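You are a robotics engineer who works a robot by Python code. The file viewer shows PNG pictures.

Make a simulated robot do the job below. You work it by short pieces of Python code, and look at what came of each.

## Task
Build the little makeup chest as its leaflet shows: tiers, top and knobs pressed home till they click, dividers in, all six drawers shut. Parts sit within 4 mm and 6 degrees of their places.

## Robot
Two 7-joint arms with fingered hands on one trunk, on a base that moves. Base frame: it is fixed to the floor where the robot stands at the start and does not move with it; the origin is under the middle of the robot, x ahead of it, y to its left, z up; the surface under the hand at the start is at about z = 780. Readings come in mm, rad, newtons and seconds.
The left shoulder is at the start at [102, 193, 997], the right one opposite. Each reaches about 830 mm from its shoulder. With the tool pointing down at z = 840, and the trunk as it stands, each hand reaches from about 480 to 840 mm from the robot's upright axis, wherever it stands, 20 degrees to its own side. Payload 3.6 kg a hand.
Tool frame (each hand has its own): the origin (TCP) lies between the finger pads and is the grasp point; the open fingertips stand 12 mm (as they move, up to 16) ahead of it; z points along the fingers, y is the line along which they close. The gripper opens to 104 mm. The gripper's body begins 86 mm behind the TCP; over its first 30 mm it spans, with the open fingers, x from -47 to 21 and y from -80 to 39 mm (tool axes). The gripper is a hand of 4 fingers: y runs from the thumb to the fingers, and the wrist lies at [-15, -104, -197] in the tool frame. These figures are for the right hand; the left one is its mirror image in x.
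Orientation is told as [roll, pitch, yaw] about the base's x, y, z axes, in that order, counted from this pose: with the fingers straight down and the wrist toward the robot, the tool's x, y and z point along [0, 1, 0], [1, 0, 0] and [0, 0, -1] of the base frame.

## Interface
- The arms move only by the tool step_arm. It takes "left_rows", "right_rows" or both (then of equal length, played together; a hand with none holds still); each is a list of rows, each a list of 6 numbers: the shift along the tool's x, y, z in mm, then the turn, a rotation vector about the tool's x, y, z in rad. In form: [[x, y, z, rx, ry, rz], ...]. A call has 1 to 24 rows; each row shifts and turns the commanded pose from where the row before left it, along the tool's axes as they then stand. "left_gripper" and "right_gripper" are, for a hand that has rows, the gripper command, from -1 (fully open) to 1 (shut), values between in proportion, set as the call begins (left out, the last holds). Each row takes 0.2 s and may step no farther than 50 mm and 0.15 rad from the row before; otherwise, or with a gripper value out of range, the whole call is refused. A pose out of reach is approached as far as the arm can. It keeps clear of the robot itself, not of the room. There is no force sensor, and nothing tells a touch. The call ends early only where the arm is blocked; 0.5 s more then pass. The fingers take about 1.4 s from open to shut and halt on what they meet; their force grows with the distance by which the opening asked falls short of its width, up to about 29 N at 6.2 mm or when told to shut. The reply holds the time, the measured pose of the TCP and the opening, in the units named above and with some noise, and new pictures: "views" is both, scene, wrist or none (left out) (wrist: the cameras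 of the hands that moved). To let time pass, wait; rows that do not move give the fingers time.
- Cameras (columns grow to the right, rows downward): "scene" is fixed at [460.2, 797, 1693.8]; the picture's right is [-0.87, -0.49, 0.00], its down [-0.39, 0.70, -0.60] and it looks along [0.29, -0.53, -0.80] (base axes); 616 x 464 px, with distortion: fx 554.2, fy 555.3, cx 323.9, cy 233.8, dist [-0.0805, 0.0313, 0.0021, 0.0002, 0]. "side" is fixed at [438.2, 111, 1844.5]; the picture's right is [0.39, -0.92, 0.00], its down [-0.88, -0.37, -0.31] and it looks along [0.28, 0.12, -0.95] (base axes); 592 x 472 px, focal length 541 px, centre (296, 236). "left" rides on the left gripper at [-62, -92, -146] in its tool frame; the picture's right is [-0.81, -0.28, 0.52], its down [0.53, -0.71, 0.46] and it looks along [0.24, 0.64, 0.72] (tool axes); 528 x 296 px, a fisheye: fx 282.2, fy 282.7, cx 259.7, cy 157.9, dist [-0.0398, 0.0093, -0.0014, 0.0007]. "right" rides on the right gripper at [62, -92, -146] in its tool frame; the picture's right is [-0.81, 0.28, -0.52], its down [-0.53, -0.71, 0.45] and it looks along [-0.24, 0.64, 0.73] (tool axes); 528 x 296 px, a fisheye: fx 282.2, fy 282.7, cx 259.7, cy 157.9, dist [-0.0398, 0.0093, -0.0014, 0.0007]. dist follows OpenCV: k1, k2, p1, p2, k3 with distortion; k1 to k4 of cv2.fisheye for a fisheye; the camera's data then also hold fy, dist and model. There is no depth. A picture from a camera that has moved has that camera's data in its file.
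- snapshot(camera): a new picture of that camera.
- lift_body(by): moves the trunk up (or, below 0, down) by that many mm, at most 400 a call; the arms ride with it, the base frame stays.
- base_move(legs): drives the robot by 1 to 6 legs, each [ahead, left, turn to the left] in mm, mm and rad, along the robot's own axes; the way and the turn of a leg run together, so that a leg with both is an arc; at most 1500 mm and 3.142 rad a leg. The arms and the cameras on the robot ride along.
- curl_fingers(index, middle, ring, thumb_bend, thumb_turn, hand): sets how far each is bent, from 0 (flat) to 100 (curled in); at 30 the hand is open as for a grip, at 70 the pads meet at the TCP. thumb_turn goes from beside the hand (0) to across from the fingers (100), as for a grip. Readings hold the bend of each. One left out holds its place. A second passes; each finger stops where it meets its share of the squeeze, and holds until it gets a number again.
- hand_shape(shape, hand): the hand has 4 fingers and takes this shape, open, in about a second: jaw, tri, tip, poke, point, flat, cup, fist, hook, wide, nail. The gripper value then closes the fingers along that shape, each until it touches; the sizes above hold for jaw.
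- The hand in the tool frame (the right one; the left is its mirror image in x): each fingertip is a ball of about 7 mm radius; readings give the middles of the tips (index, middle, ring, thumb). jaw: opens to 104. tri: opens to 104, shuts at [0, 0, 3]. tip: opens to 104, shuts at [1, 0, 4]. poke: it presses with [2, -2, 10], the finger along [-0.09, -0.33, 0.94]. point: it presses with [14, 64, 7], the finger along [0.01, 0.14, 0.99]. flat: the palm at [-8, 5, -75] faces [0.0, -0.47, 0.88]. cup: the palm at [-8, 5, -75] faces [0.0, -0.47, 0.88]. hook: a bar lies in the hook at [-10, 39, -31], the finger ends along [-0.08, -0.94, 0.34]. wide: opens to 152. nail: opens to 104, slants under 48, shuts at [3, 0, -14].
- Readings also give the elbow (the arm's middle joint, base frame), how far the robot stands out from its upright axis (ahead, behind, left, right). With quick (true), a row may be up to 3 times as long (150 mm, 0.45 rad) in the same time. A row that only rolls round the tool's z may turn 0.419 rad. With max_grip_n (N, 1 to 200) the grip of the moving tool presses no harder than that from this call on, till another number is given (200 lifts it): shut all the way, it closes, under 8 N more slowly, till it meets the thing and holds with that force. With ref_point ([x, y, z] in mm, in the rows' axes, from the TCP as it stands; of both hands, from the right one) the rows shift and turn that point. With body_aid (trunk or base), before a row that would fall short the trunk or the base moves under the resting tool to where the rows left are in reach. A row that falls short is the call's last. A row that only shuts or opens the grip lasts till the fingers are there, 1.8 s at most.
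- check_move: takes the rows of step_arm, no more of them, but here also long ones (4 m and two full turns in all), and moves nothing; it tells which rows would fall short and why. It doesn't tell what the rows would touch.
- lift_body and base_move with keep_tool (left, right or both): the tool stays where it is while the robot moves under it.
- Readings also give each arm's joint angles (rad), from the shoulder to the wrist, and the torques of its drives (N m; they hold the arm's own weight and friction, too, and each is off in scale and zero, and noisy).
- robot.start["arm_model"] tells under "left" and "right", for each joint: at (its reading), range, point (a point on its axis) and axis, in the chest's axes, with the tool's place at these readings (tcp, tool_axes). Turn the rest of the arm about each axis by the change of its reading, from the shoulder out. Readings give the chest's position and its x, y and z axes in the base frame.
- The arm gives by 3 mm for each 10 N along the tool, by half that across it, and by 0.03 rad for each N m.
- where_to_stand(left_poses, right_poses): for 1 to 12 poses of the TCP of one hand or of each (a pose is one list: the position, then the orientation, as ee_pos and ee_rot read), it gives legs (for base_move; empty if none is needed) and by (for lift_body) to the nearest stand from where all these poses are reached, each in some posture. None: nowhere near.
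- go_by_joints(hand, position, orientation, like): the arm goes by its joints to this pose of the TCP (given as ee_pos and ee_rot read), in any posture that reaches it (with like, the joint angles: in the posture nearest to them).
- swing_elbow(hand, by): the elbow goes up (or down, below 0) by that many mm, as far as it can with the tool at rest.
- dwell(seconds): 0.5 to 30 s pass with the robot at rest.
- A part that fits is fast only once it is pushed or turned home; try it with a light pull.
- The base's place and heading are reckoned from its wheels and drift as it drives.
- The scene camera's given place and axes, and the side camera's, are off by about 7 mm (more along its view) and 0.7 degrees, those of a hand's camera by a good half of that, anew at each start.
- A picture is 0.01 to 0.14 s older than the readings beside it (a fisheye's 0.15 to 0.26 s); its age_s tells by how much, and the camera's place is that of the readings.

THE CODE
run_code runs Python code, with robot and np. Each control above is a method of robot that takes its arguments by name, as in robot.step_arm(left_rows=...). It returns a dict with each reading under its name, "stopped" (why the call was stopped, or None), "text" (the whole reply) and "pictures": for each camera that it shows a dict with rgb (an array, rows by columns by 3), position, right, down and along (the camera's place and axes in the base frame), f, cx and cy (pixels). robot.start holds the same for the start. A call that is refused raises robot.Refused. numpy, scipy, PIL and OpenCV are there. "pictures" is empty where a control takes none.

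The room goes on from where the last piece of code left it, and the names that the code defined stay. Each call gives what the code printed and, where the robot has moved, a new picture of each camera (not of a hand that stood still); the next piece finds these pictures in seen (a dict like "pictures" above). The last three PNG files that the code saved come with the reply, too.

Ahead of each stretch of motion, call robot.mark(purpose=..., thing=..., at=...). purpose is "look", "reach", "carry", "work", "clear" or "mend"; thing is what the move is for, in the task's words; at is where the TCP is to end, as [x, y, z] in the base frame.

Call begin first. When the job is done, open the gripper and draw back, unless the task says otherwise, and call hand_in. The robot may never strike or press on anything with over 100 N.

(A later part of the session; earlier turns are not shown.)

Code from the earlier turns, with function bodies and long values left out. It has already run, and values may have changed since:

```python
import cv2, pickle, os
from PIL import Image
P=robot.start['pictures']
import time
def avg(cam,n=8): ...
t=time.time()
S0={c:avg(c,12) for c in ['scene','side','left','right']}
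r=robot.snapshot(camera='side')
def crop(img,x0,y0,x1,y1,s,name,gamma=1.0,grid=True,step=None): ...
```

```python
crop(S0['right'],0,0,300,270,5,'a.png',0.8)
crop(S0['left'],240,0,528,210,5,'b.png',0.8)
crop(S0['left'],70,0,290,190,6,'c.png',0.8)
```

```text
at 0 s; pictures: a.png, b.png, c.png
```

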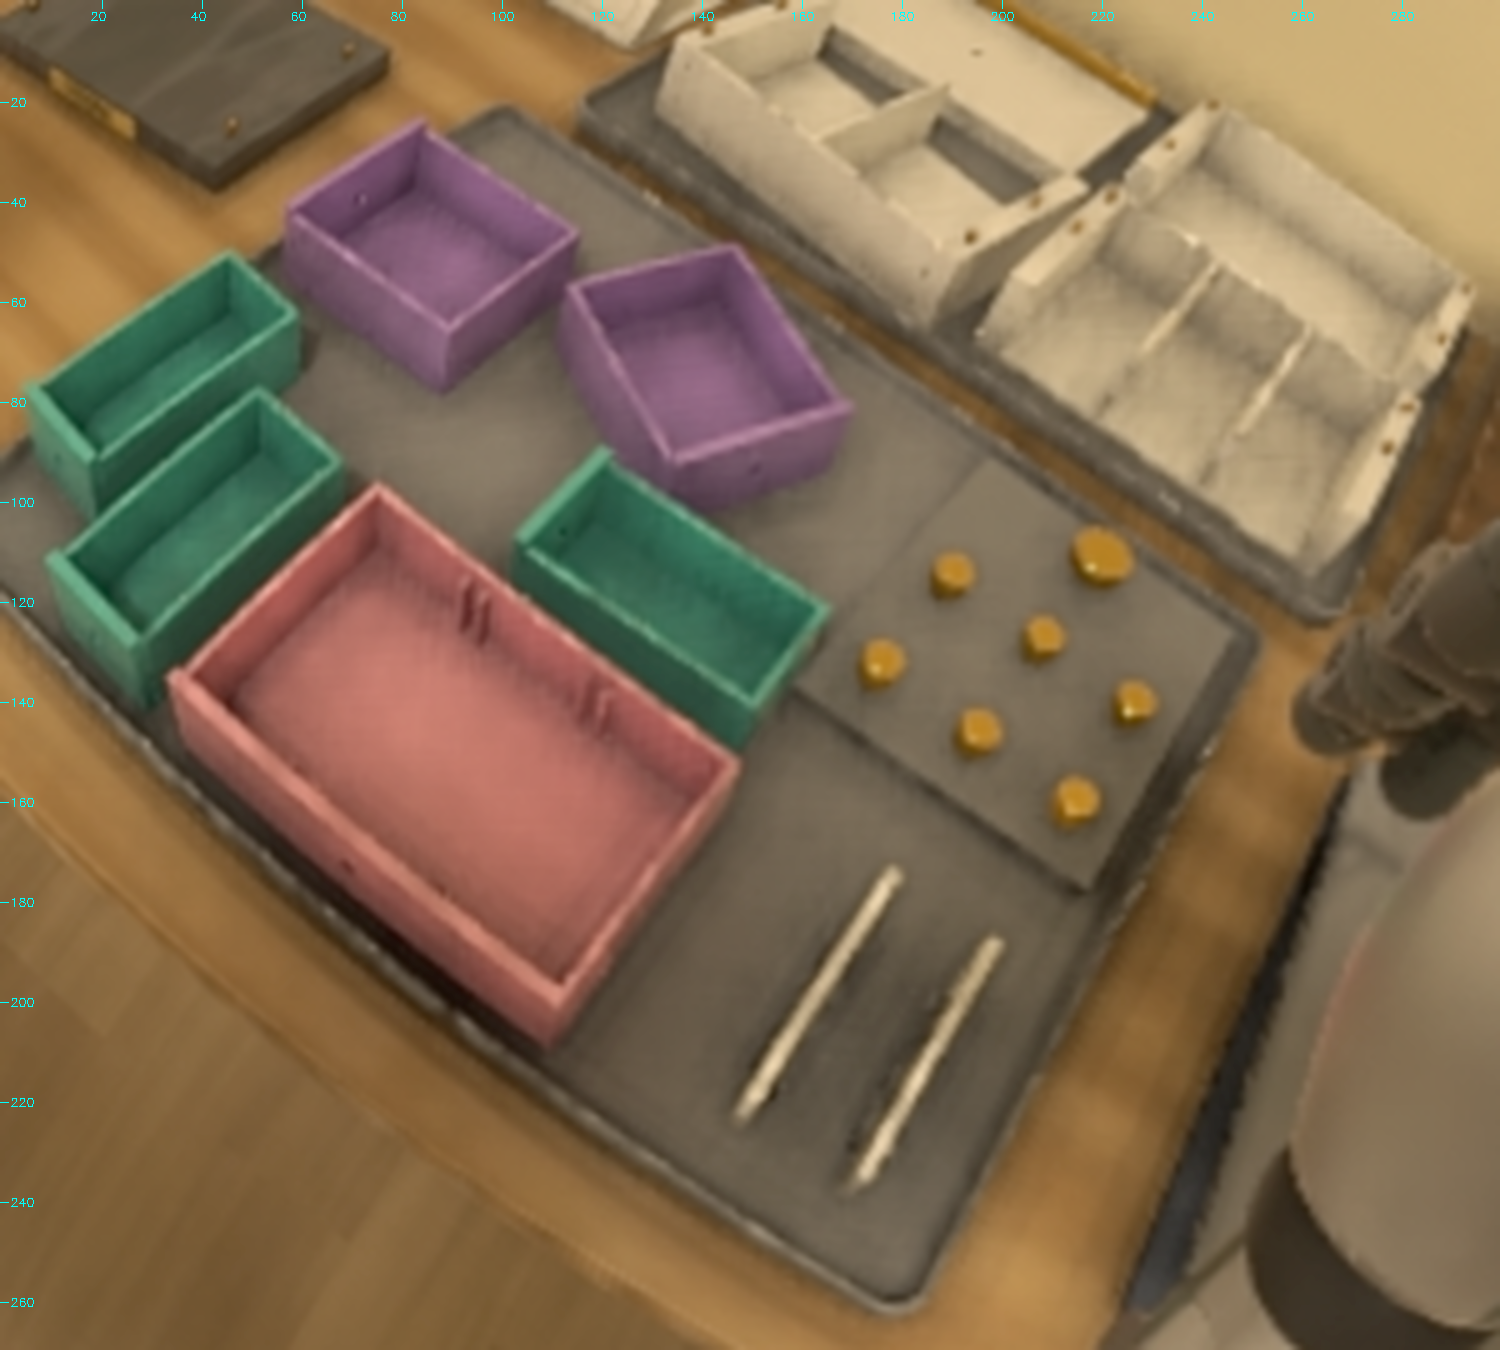

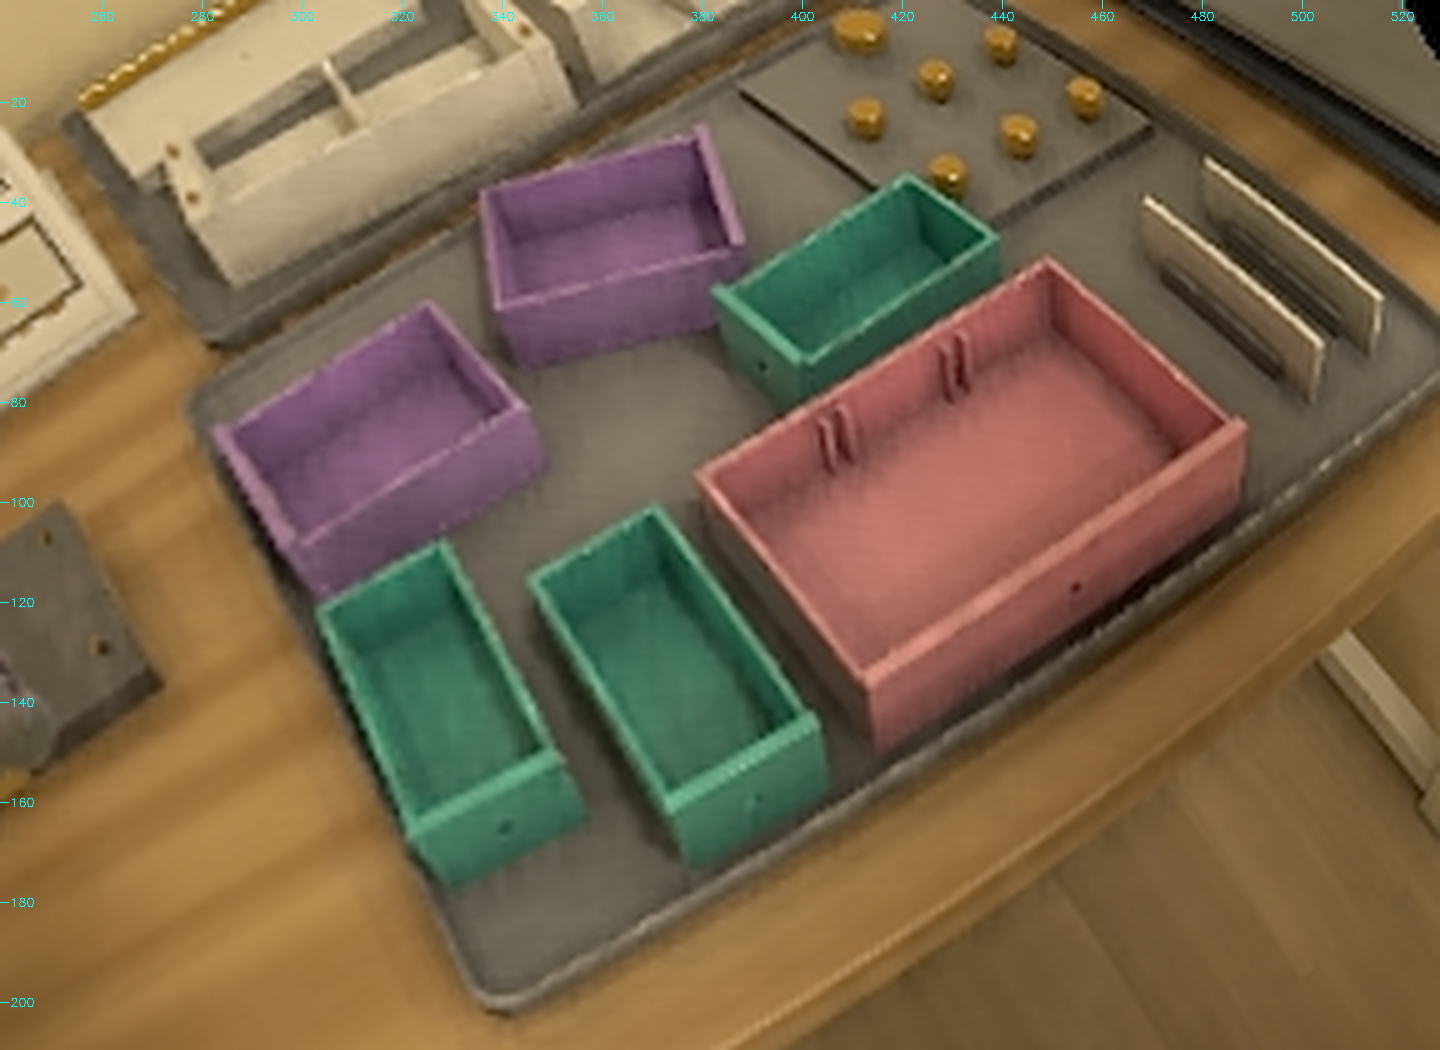

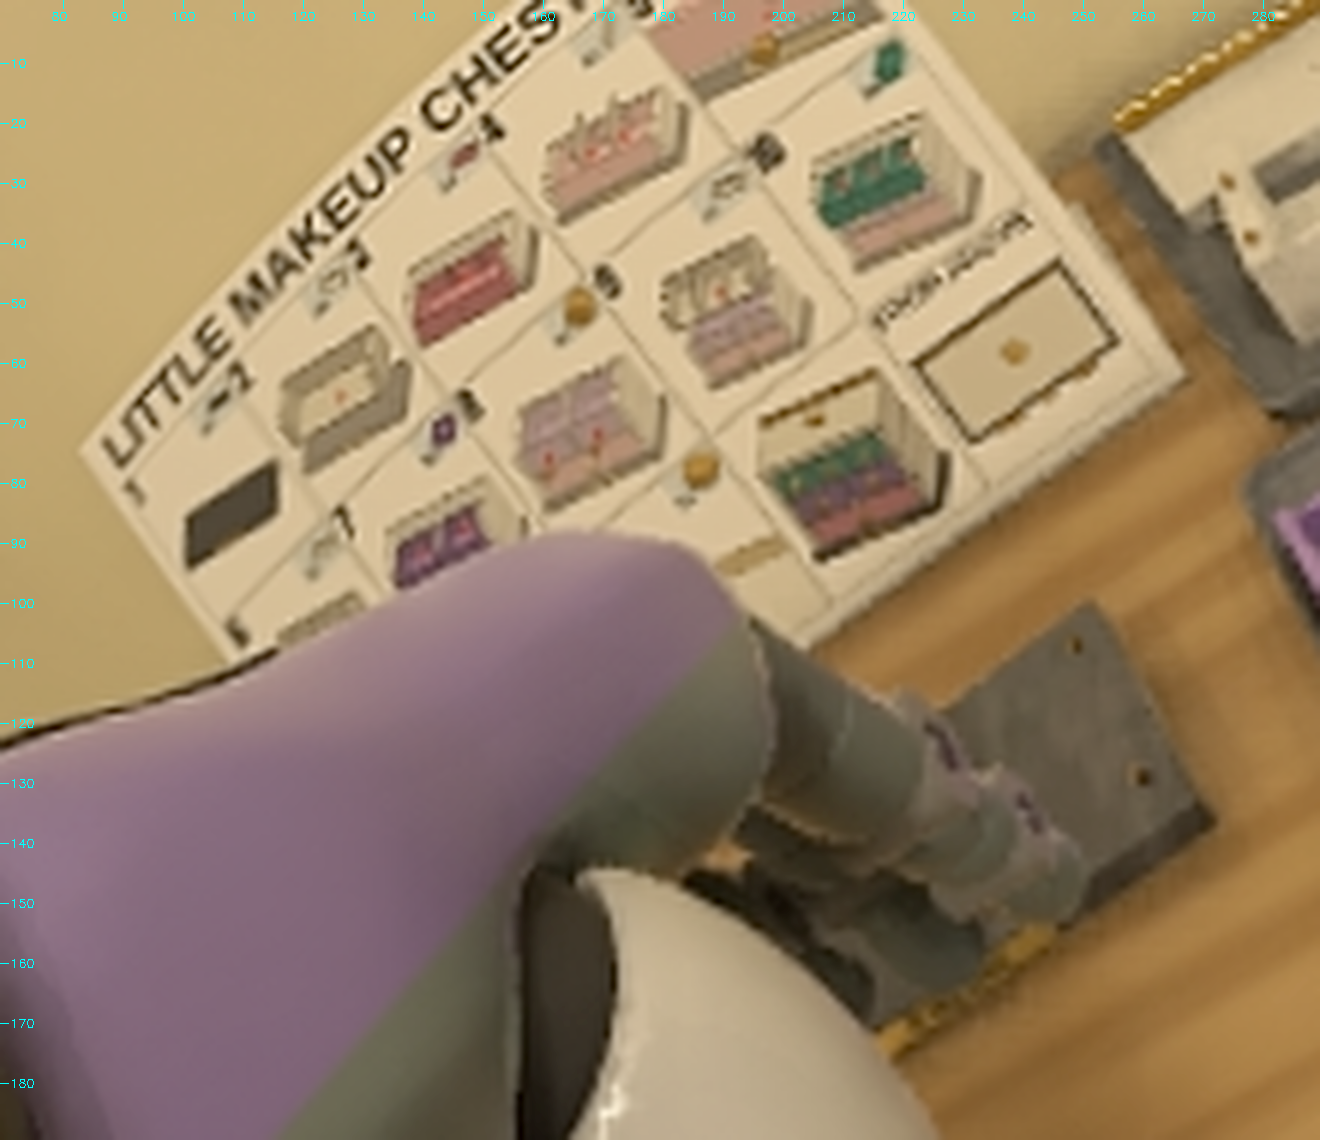

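```python
lib='''
import numpy as np, cv2
from scipy.spatial.transform import Rotation as Rot
from scipy.optimize import least_squares
from PIL import Image
def camR(c): return np.array([c['right'],c['down'],c['along']],float)  # world->cam rows
def ortho(R):
    U,s,Vt=np.linalg.svd(R); return U@Vt
def projc(c,Xc):
    x=Xc[...,0]/Xc[...,2]; y=Xc[...,1]/Xc[...,2]
    m=c.get('model'); fy=c.get('fy',c['f'])
    if m=='fisheye':
        k=c['dist']; rr=np.hypot(Xc[...,0],Xc[...,1]); th=np.arctan2(rr,Xc[...,2]); t2=th*th
        td=th*(1+t2*(k[0]+t2*(k[1]+t2*(k[2]+t2*k[3])))); s=td/np.maximum(rr,1e-9); x=Xc[...,0]*s;y=Xc[...,1]*s
    elif m=='radial':
        k1,k2,p1,p2,k3=c['dist']; r2=x*x+y*y; d=1+r2*(k1+r2*(k2+r2*k3))
        x,y=x*d+2*p1*x*y+p2*(r2+2*x*x), y*d+p1*(r2+2*y*y)+2*p2*x*y
    return np.stack([c['f']*x+c['cx'],fy*y+c['cy']],-1)
def proj(c,X):
    X=np.asarray(X,float)
    return projc(c,(X-c['position'])@camR(c).T)
def ray(c,uv):
    uv=np.atleast_2d(np.asarray(uv,float)); fy=c.get('fy',c['f'])
    x=(uv[:,0]-c['cx'])/c['f']; y=(uv[:,1]-c['cy'])/fy; m=c.get('model')
    if m=='fisheye':
        k=c['dist']; td=np.hypot(x,y); th=td.copy()
        for i in range(20):
            t2=th*th; th=td/(1+t2*(k[0]+t2*(k[1]+t2*(k[2]+t2*k[3]))))
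        s=np.sin(th)/np.maximum(td,1e-9); d=np.stack([x*s,y*s,np.cos(th)],-1)
    else:
        if m=='radial':
            k1,k2,p1,p2,k3=c['dist']; x0,y0=x.copy(),y.copy()
            for i in range(20):
                r2=x*x+y*y; dd=1+r2*(k1+r2*(k2+r2*k3))
                x,y=(x0-2*p1*x*y-p2*(r2+2*x*x))/dd,(y0-p1*(r2+2*y*y)-2*p2*x*y)/dd
        d=np.stack([x,y,np.ones_like(x)],-1); d/=np.linalg.norm(d,axis=1)[:,None]
    return d@camR(c)
def onz(c,uv,z):
    d=ray(c,uv); return (c['position']+d*((z-c['position'][2])/d[:,2])[:,None]).squeeze()
def tri(obs):
    A=np.zeros((3,3));b=np.zeros(3)
    for c,uv in obs:
        d=ray(c,uv)[0]; M=np.eye(3)-np.outer(d,d); A+=M; b+=M@c['position']
    X=np.linalg.solve(A,b)
    r=least_squares(lambda X:np.concatenate([proj(c,X)-uv for c,uv in obs]),X)
    return r.x, r.fun
def adj(c,d):
    "d: shift (cam axes, mm), rotvec (cam axes, rad)"
    c2=dict(c); R=ortho(camR(c)); c2['position']=c['position']+np.asarray(d[:3])@R
    R2=Rot.from_rotvec(d[3:6]).as_matrix().T@R
    c2['right'],c2['down'],c2['along']=R2; return c2
R0=np.array([[0,1,0],[1,0,0],[0,0,-1.]]).T
def rpy2R(rpy): return Rot.from_euler('xyz',rpy).as_matrix()@R0
def R2rpy(R): return Rot.from_matrix(R@R0.T).as_euler('xyz')
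def Rz(a): return Rot.from_euler('z',a).as_matrix()
def Ry(a): return Rot.from_euler('y',a).as_matrix()
def Rx(a): return Rot.from_euler('x',a).as_matrix()
'''
open('lib.py','w').write(lib); exec(lib)
np.set_printoptions(precision=2,suppress=True,linewidth=160)
def cp(x0,y0,s): return lambda X,Y:(x0+X/s-0.5,y0+Y/s-0.5)
sb=cp(210,280,8); db=cp(130,155,9); sa=cp(310,130,6); st=cp(190,70,6); dt=cp(280,80,5); dd=cp(200,190,5); rr=cp(0,0,5); ll=cp(240,0,5); l2=cp(70,0,6)
F={
'bp_RB':dict(scene=sb(607,158),side=db(957,414),right=rr(348,50),left=ll(47,537)),
'bp_RF':dict(scene=sb(886,285),side=db(838,689),right=rr(232,126),left=ll(102,646)),
'bp_LB':dict(scene=sb(214,778),side=db(296,184)),
'bp_LF':dict(scene=sb(513,933),side=db(167,450)),
'K':dict(scene=sa(472,163),side=dd(1128,451),right=rr(1103,553),left=ll(859,27)),
'k1':dict(scene=sa(544,285),side=dd(987,520),right=rr(954,572),left=ll(866,113)),
'k2':dict(scene=sa(594,215),side=dd(1082,562),right=rr(1044,635),left=ll(936,74)),
'k3':dict(scene=sa(642,148),side=dd(1178,606),right=rr(1136,700),left=ll(1001,40)),
'k4':dict(scene=sa(670,340),side=dd(940,635),right=rr(882,660),left=ll(948,170)),
'k5':dict(scene=sa(718,268),side=dd(1036,678),right=rr(979,729),left=ll(1019,130)),
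'k6':dict(scene=sa(766,198),side=dd(1132,722),right=rr(1077,798),left=ll(1085,93)),
'tophole':dict(scene=st(278,639),side=dt(465,275),right=rr(976,52),left=ll(246,56)),
't1_LB':dict(scene=st(378,342),side=dt(770,271),right=rr(1213,104)),
't1_LF':dict(scene=st(510,397),side=dt(722,388),right=rr(1170,144)),
't1_RB':dict(scene=st(620,96),side=dt(1151,416),right=rr(1466,292)),
't1_RF':dict(scene=st(746,145),side=dt(1108,542),right=rr(1442,339)),
't3_LB':dict(scene=st(674,466),side=dt(663,534),right=rr(1111,196)),
't3_LF':dict(scene=st(759,502),side=dt(632,608),right=rr(1077,227)),
't3_RB':dict(scene=st(904,204),side=dt(1056,691),right=rr(1407,407)),
't3_RF':dict(scene=st(984,236),side=dt(1029,768),right=rr(1387,447)),
't2_a':dict(scene=st(408,824),side=dt(229,391),right=rr(781,4),left=ll(173,151)),
't2_b':dict(scene=st(515,895),side=dt(169,481),right=rr(708,29),left=ll(192,197)),
't2_c':dict(scene=st(730,542),side=dt(582,593),right=rr(1036,201)),
't2_d':dict(scene=st(835,602),side=dt(524,686),right=rr(971,236),left=ll(525,30)),
'g3hole':dict(scene=sa(606,608),left=ll(763,366)),
'pkhole':dict(right=rr(346,867),left=ll(1076,587)),
}
cams=['scene','side','left','right']
X0={k:tri([(S0[c],np.array(uv)) for c,uv in o.items()])[0] for k,o in F.items()}
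keys=list(F)
sig={'scene':[5,5,8,.009,.009,.009],'side':[5,5,8,.009,.009,.009],'left':[3,3,4,.005,.005,.005],'right':[3,3,4,.005,.005,.005]}
def res(p):
    out=[];C={c:adj(S0[c],p[6*i:6*i+6]) for i,c in enumerate(cams)}
    for j,k in enumerate(keys):
        for c,uv in F[k].items(): out.append((proj(C[c],p[24+3*j:27+3*j])-uv)/0.3)
    for i,c in enumerate(cams): out.append(p[6*i:6*i+6]/sig[c])
    return np.concatenate(out)
r=least_squares(res,np.concatenate([np.zeros(24)]+[X0[k] for k in keys]),loss='soft_l1')
D={c:r.x[6*i:6*i+6] for i,c in enumerate(cams)}
C0={c:adj(S0[c],D[c]) for c in cams}
for c in cams: print(c,D[c][:3],np.degrees(D[c][3:]))
X1={k:r.x[24+3*j:27+3*j] for j,k in enumerate(keys)}
for k in keys: print(k,X1[k],X0[k],np.concatenate([proj(C0[c],X1[k])-uv for c,uv in F[k].items()]))
```

```text
scene [ 0.06  0.43 13.72] [-0.4  -0.5   0.16]
side [-1.84  0.63 -5.26] [0.24 0.55 0.46]
left [-1.39  0.96 -2.98] [0.   0.21 0.08]
right [ 1.  -0.1  6.7] [ 0.06 -0.18 -0.18]
bp_RB [781.75 382.16 799.73] [771.64 380.27 811.01] [-0.02  0.16  0.18  0.13 -0.04  0.02 -0.16 -0.16]
bp_RF [710.07 379.37 799.43] [700.68 377.14 810.99] [-0.05  0.05  0.19  0.18 -0.03  0.01 -0.17 -0.04]
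bp_LB [775.4  549.75 800.82] [763.08 548.23 818.14] [ 0.11  0.07  0.05 -0.17]
bp_LF [703.46 547.12 799.82] [692.39 545.39 816.16] [-0.11 -0.06 -0.05  0.16]
K [770.69 -34.44 803.66] [760.33 -29.57 816.92] [ 0.02  0.04 -0.15 -0.24  0.01  0.17  0.11 -0.19]
k1 [722.67   7.59 802.88] [713.22  11.51 815.69] [-0.08 -0.03  0.05  0.07 -0.04 -0.11  0.09  0.06]
k2 [720.67 -32.06 803.6 ] [711.22 -27.42 816.65] [-0.05  0.02 -0.06  0.12  0.09  0.01 -0.09 -0.01]
k3 [718.88 -72.17 803.39] [709.36 -66.71 816.77] [-0.03  0.1  -0.04 -0.05 -0.02  0.14 -0.01 -0.23]
k4 [672.54   9.94 803.4 ] [663.94  13.7  816.08] [ 0.04 -0.17 -0.07  0.01  0.08 -0.02 -0.05  0.19]
k5 [670.88 -30.01 803.25] [662.27 -25.54 816.17] [ 0.    0.03 -0.06  0.08  0.12 -0.01 -0.08  0.01]
k6 [668.71 -69.82 803.61] [660.08 -64.57 816.91] [-0.1   0.29  0.04  0.21  0.04 -0.04 -0.04 -0.17]
tophole [1037.59  172.15  798.23] [1023.02  174.6   811.69] [ 0.01  0.02 -0.14  0.03  0.23  0.14 -0.12 -0.04]
t1_LB [1070.35   51.55  831.2 ] [1052.76   56.71  849.12] [ 0.01 -0.09 -0.08 -0.04 -0.01  0.1 ]
t1_LF [1010.96   52.66  829.87] [994.88  57.12 847.19] [-0.04  0.12  0.12  0.1   0.01 -0.15]
t1_RB [1066.39 -116.8   830.22] [1047.14 -107.07  850.31] [-0.19  0.17  0.17  0.46  0.05 -0.47]
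t1_RF [1005.63 -115.09  830.31] [ 987.72 -106.04  850.14] [ 0.2   0.04  0.09 -0.18 -0.14  0.01]
t3_LB [938.86  54.53 829.97] [924.39  58.2  846.66] [ 0.05  0.01  0.08 -0.05 -0.1  -0.01]
t3_LF [902.88  55.61 829.84] [889.13  58.9  846.25] [-0.05 -0.02  0.12  0.07 -0.12 -0.06]
t3_RB [ 933.84 -113.04  830.85] [ 917.7  -104.87  850.09] [-0.   -0.05 -0.06 -0.02  0.02  0.06]
t3_RF [ 898.36 -112.19  830.23] [ 882.99 -104.4   849.25] [-0.04 -0.16 -0.1  -0.01 -0.02  0.11]
t2_a [930.72 242.59 830.15] [918.7  243.32 841.72] [ 0.    0.01 -0.04 -0.07 -0.   -0.14  0.23  0.04]
t2_b [883.25 250.66 830.26] [871.86 251.05 841.72] [ 0.08 -0.1  -0.1  -0.19  0.05 -0.16  0.32  0.31]
t2_c [902.11  77.1  829.44] [888.47  79.94 845.63] [ 0.13 -0.16 -0.06 -0.29 -0.14  0.21]
t2_d [854.72  85.38 830.1 ] [843.47  88.25 842.13] [ 0.13 -0.12 -0.02 -0.27 -0.1   0.07  0.04  0.07]
g3hole [644.84 128.36 801.16] [632.29 134.29 820.74] [ 0.01 -0.1  -0.03  0.08]
pkhole [508.49 107.29 804.64] [507.28 109.85 807.64] [ 0.04 -0.09  0.08  0.06]
at 0 s; pictures: none, as the robot has not moved
```

```python
lib2='''
def rect(c,O,U,V,ur,vr,s=5,gamma=0.8,step=10,grid=True):
    "image of plane O+u*U+v*V; u to the right, v up"
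    us=np.arange(ur[0],ur[1],1/s); vs=np.arange(vr[1],vr[0],-1/s)
    X=np.asarray(O,float)+us[None,:,None]*np.asarray(U,float)+vs[:,None,None]*np.asarray(V,float)
    uv=proj(c,X).astype(np.float32)
    im=cv2.remap(c['rgb'],uv[...,0],uv[...,1],cv2.INTER_CUBIC)
    im=np.ascontiguousarray((255*(im/255.)**gamma).astype(np.uint8))
    if grid:
      for u in range(int(np.ceil(ur[0]/step)*step),int(ur[1]),step):
        x=int(round((u-ur[0])*s)); cv2.line(im,(x,0),(x,6),(0,255,255),1)
        if u%(2*step)==0 or s*step>=45: cv2.putText(im,str(u),(x-10,18),0,0.38,(0,255,255),1)
        for v in range(int(np.ceil(vr[0]/step)*step),int(vr[1]),step):
            y=int(round((vr[1]-v)*s)); im[max(y-1,0):y+1,max(x-1,0):x+1]=(0,0,255)
      for v in range(int(np.ceil(vr[0]/step)*step),int(vr[1]),step):
        y=int(round((vr[1]-v)*s)); cv2.line(im,(0,y),(6,y),(0,255,255),1); cv2.putText(im,str(v),(8,y+4),0,0.38,(0,255,255),1)
    return im
def save(name,ims,cols=None):
    if not isinstance(ims,list): ims=[ims]
    cols=cols or len(ims); h=max(i.shape[0] for i in ims); w=max(i.shape[1] for i in ims)
    rows=(len(ims)+cols-1)//cols; out=np.zeros((rows*(h+3),cols*(w+3),3),np.uint8)
    for k,i in enumerate(ims):
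        y=(k//cols)*(h+3);x=(k%cols)*(w+3); out[y:y+i.shape[0],x:x+i.shape[1]]=i
    Image.fromarray(out).save(name)
'''
exec(lib2); open('lib.py','a').write(lib2)
def fr(L,Rr):
    y=(L-Rr); y[2]=0; y/=np.linalg.norm(y); x=np.array([y[1],-y[0],0]); return (L+Rr)/2,x,y
for nm,(a,b) in dict(a=('t1_LB','t1_RB'),b=('t3_LB','t3_RB'),c=('t2_d','t2_b')).items():
    O,x,y=fr(X1[a],X1[b]); print(O,np.degrees(np.arctan2(x[1],x[0])))
    O=O.copy();O[2]=827
    save(nm+'.png',[rect(C0[c],O,-y,x,(-110,110),(-115,25),3.5) for c in ['scene','side','right','left']],2)
```

```text
[1068.37  -32.62  830.71] -1.3470431075175595
[936.35 -29.25 830.41] -1.716229658394224
[868.98 168.02 830.18] 170.2072217182549
at 0 s; pictures: a.png, b.png, c.png
```

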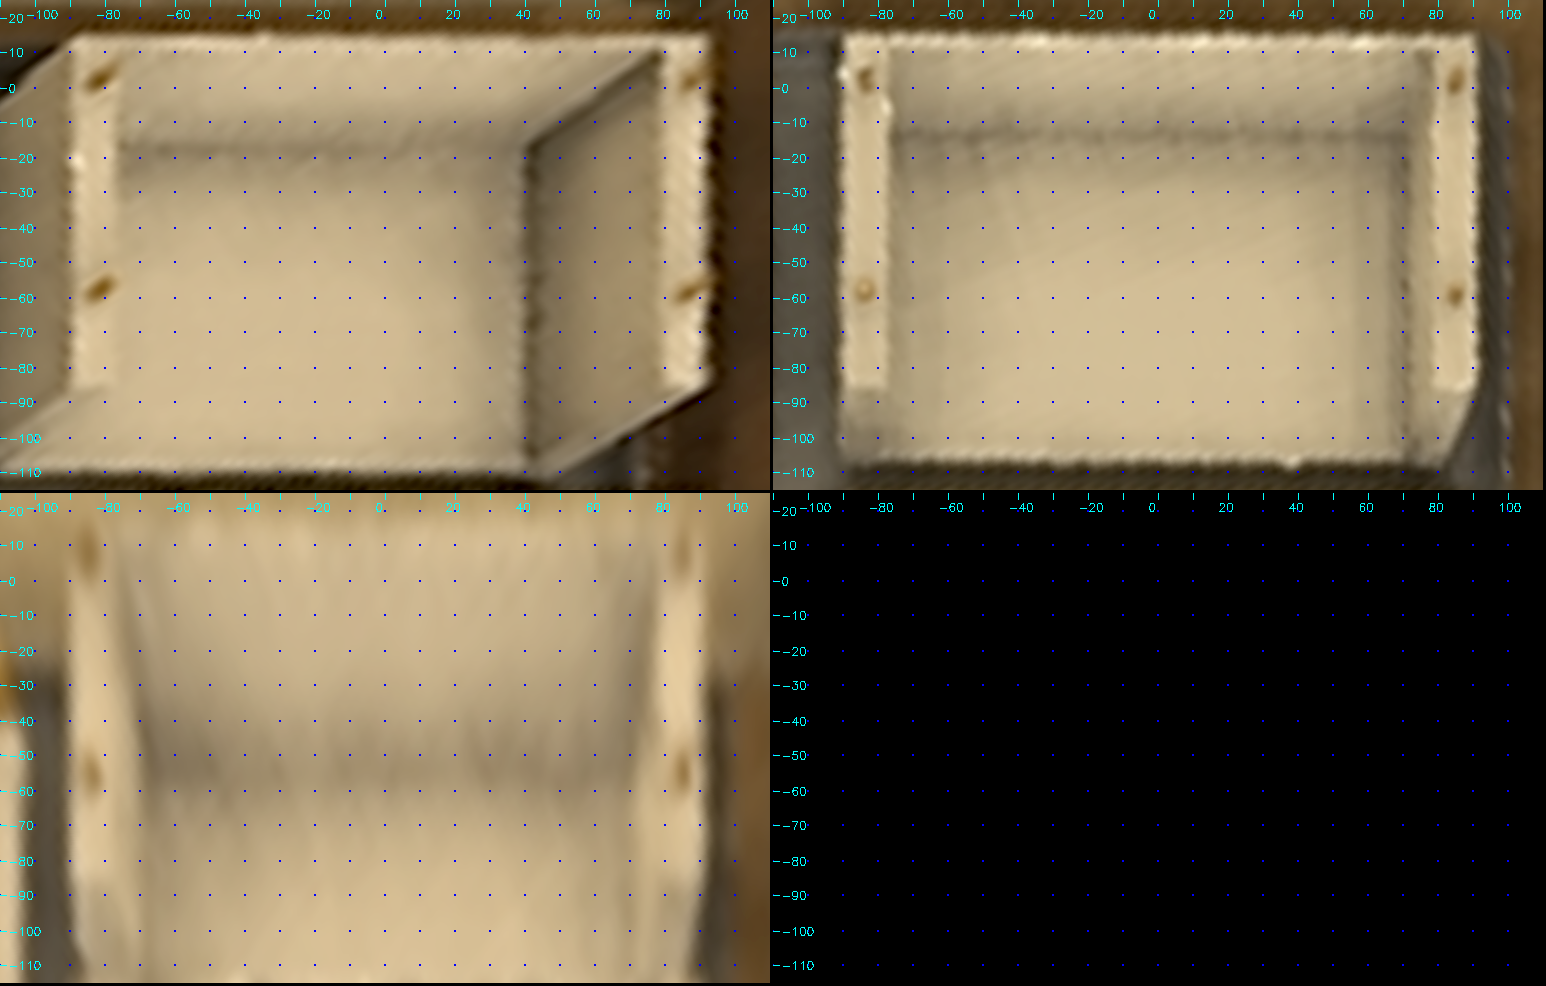

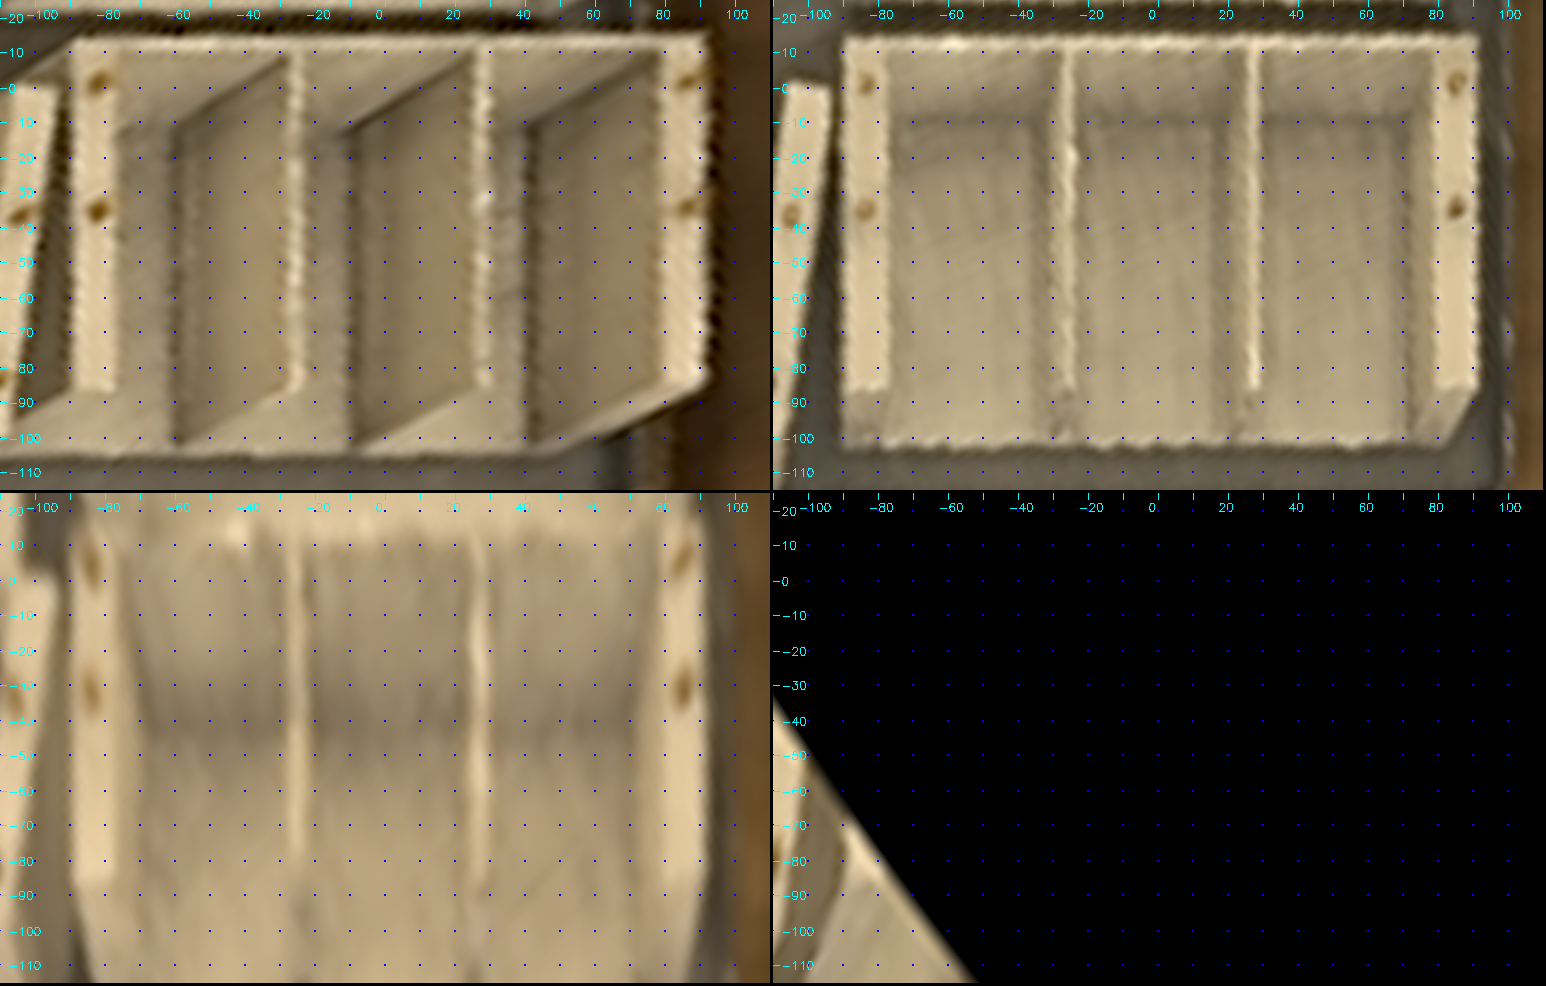

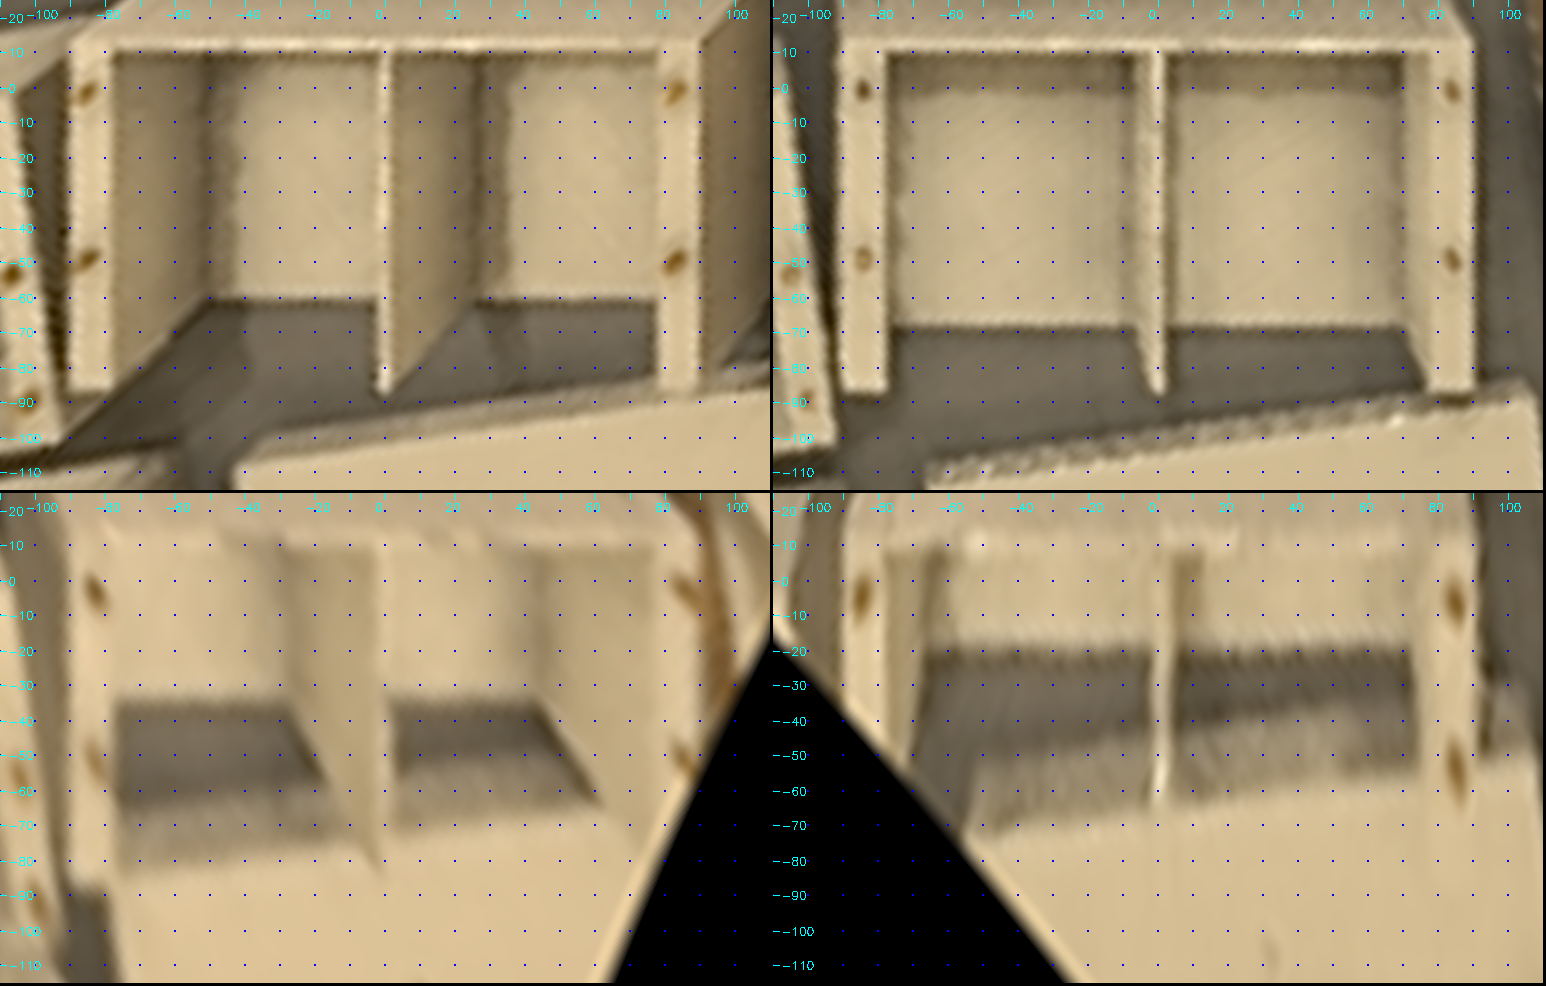

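```python
save('a.png',[rect(C0[c],[0,0,780],[0,-1,0],[1,0,0],(-900,450),(200,1200),0.6,step=100) for c in ['scene','side','left','right']],2)
crop(S0['scene'],400,0,616,464,3,'b.png',0.6,step=50)
for h,pose in [('right',[1080,-32,815,0,0,0]),('right',[1080,-32,815,0,-0.4,0]),('right',[1030,-116,815,0,0,1.57]),('left',[1030,52,815,0,0,-1.57]),('left',[1080,-32,815,0,0,-0.0]),('left',[790,465,830,0,0,0]),('right',[790,465,830,0,0,0]),('left',[900,165,815,0,0,-1.57]),('left',[680,465,815,0,-1.2,0])]:
    try:
        r=robot.where_to_stand(**{h+'_poses':[pose]}); print(h,pose,r['text'] if r else None)
    except Exception as e: print(e)
```

```text
right [1080, -32, 815, 0, 0, 0] legs: [[375.0, 0.0, 0.0], [0.0, 0.0, 0.262]]
by: 0.0
right [1080, -32, 815, 0, -0.4, 0] legs: [[375.0, 0.0, 0.0]]
by: 0.0
right [1030, -116, 815, 0, 0, 1.57] legs: [[375.0, -75.0, 0.0], [0.0, 0.0, 0.262]]
by: 0.0
left [1030, 52, 815, 0, 0, -1.57] legs: [[375.0, 0.0, 0.0], [0.0, 0.0, -0.262]]
by: 0.0
left [1080, -32, 815, 0, 0, -0.0] legs: [[375.0, -75.0, 0.0], [0.0, 0.0, -0.262]]
by: 0.0
left [790, 465, 830, 0, 0, 0] legs: [[150.0, 75.0, 0.0]]
by: 0.0
right [790, 465, 830, 0, 0, 0] legs: [[300.0, 300.0, 0.0]]
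by: 0.0
left [900, 165, 815, 0, 0, -1.57] legs: [[375.0, 0.0, 0.0]]
by: 0.0
left [680, 465, 815, 0, -1.2, 0] legs: []
by: -100.0
at 0 s; pictures: scene, side, a.png, b.png
```

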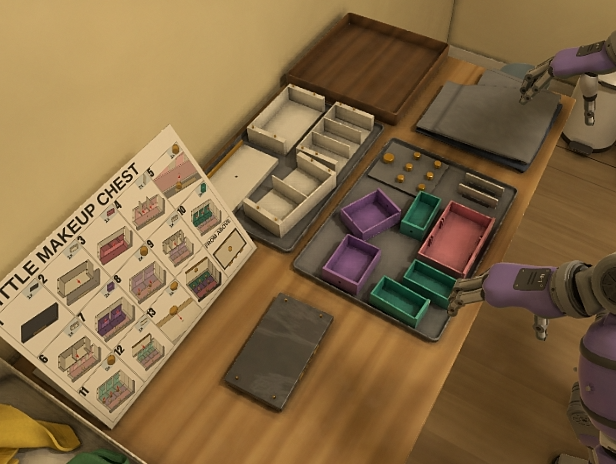

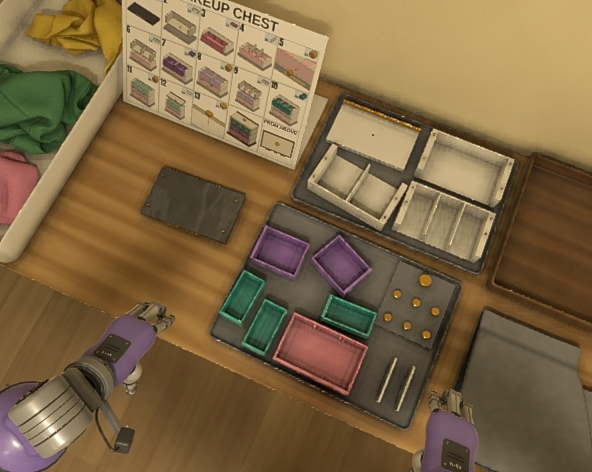

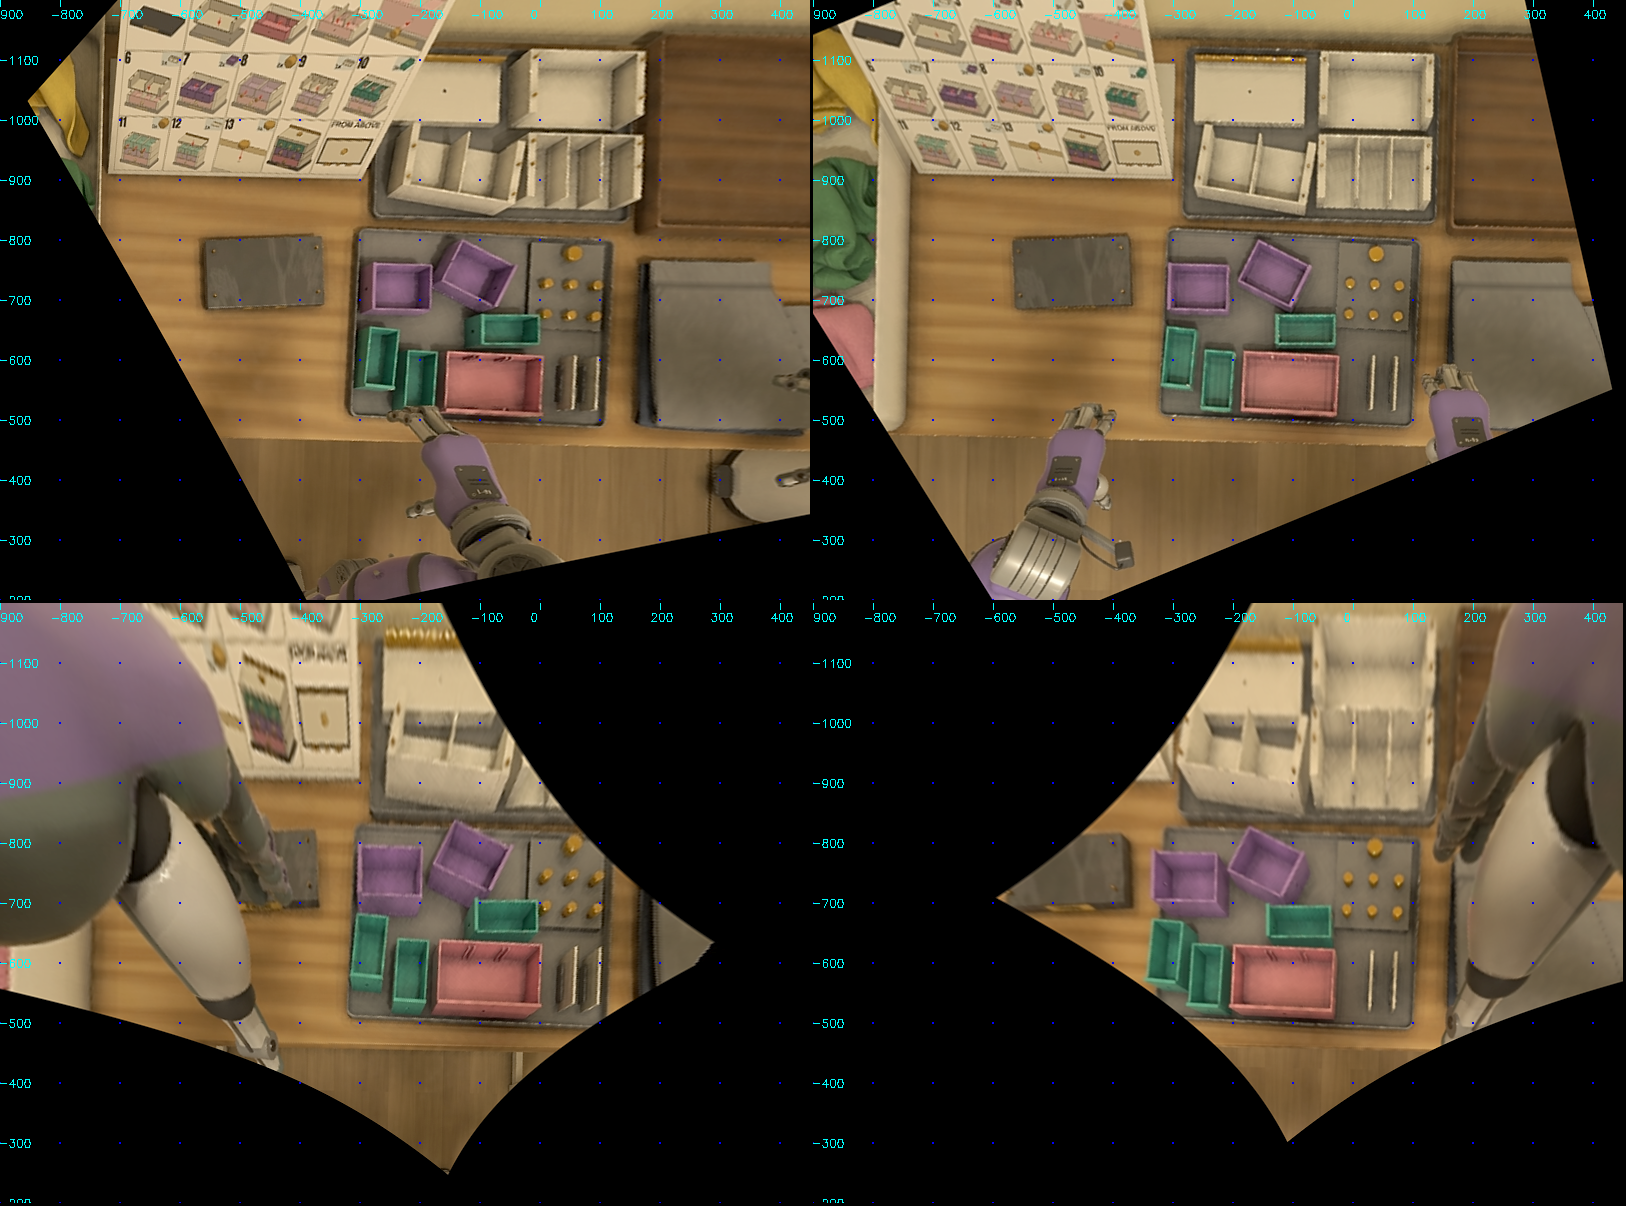

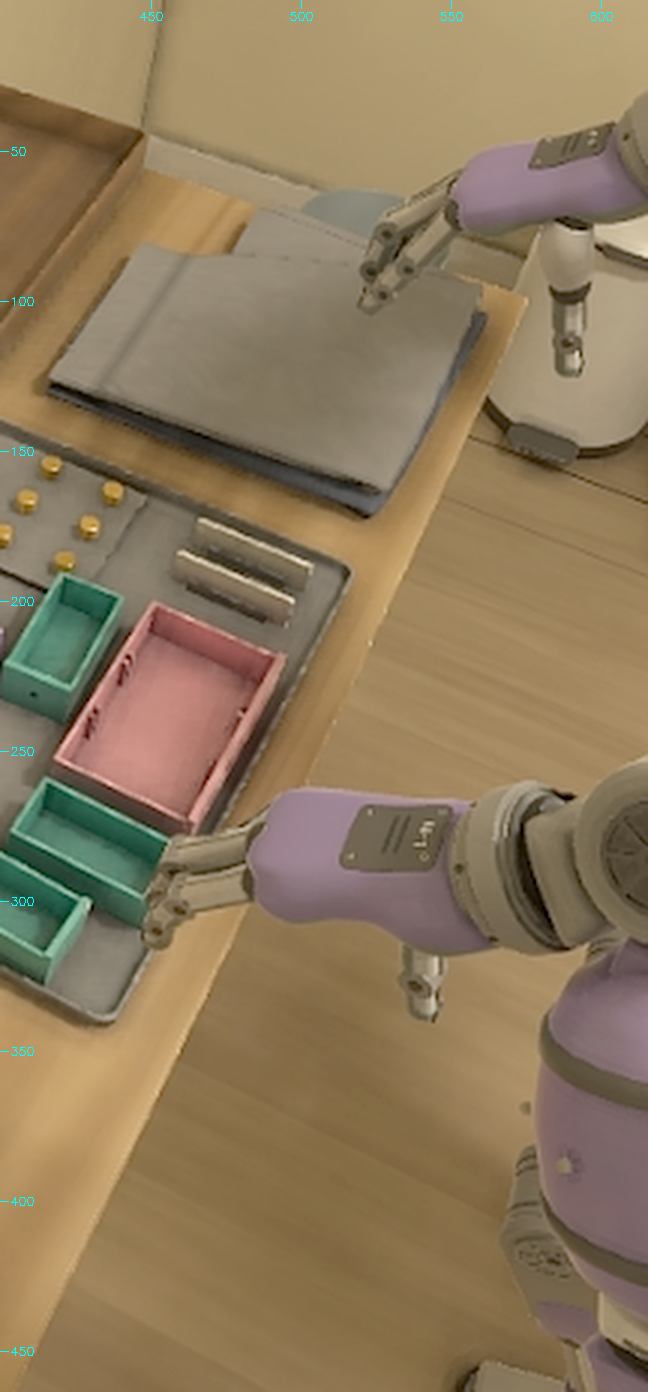

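```python
print(onz(C0['left'],[[505,128],[527,160],[503,131]],20))
print(onz(C0['scene'],[[560,456],[585,455]],150))
save('a.png',[rect(C0[c],[0,0,821],[0,-1,0],[1,0,0],(-330,100),(490,810),1.9,step=20) for c in ['scene','side','left','right']],2)
O=(X1['bp_RB']+X1['bp_LB']+X1['bp_RF']+X1['bp_LF'])/4; _,x,y=fr(X1['bp_LB']+X1['bp_LF'],X1['bp_RB']+X1['bp_RF']); print(O,np.degrees(np.arctan2(x[1],x[0])))
O[2]=796
save('b.png',[rect(C0[c],O,-y,x,(-110,110),(-80,80),3.5,0.6) for c in ['scene','side','left','right']],2)
```

```text
[[ 691.19 -460.74   20.  ]
 [ 508.58 -440.12   20.  ]
 [ 686.9  -440.15   20.  ]]
[[113.53 139.64 150.  ]
 [ 53.64 104.85 150.  ]]
[742.67 464.6  799.95] 2.2120290347657074
at 0 s; pictures: a.png, b.png
```

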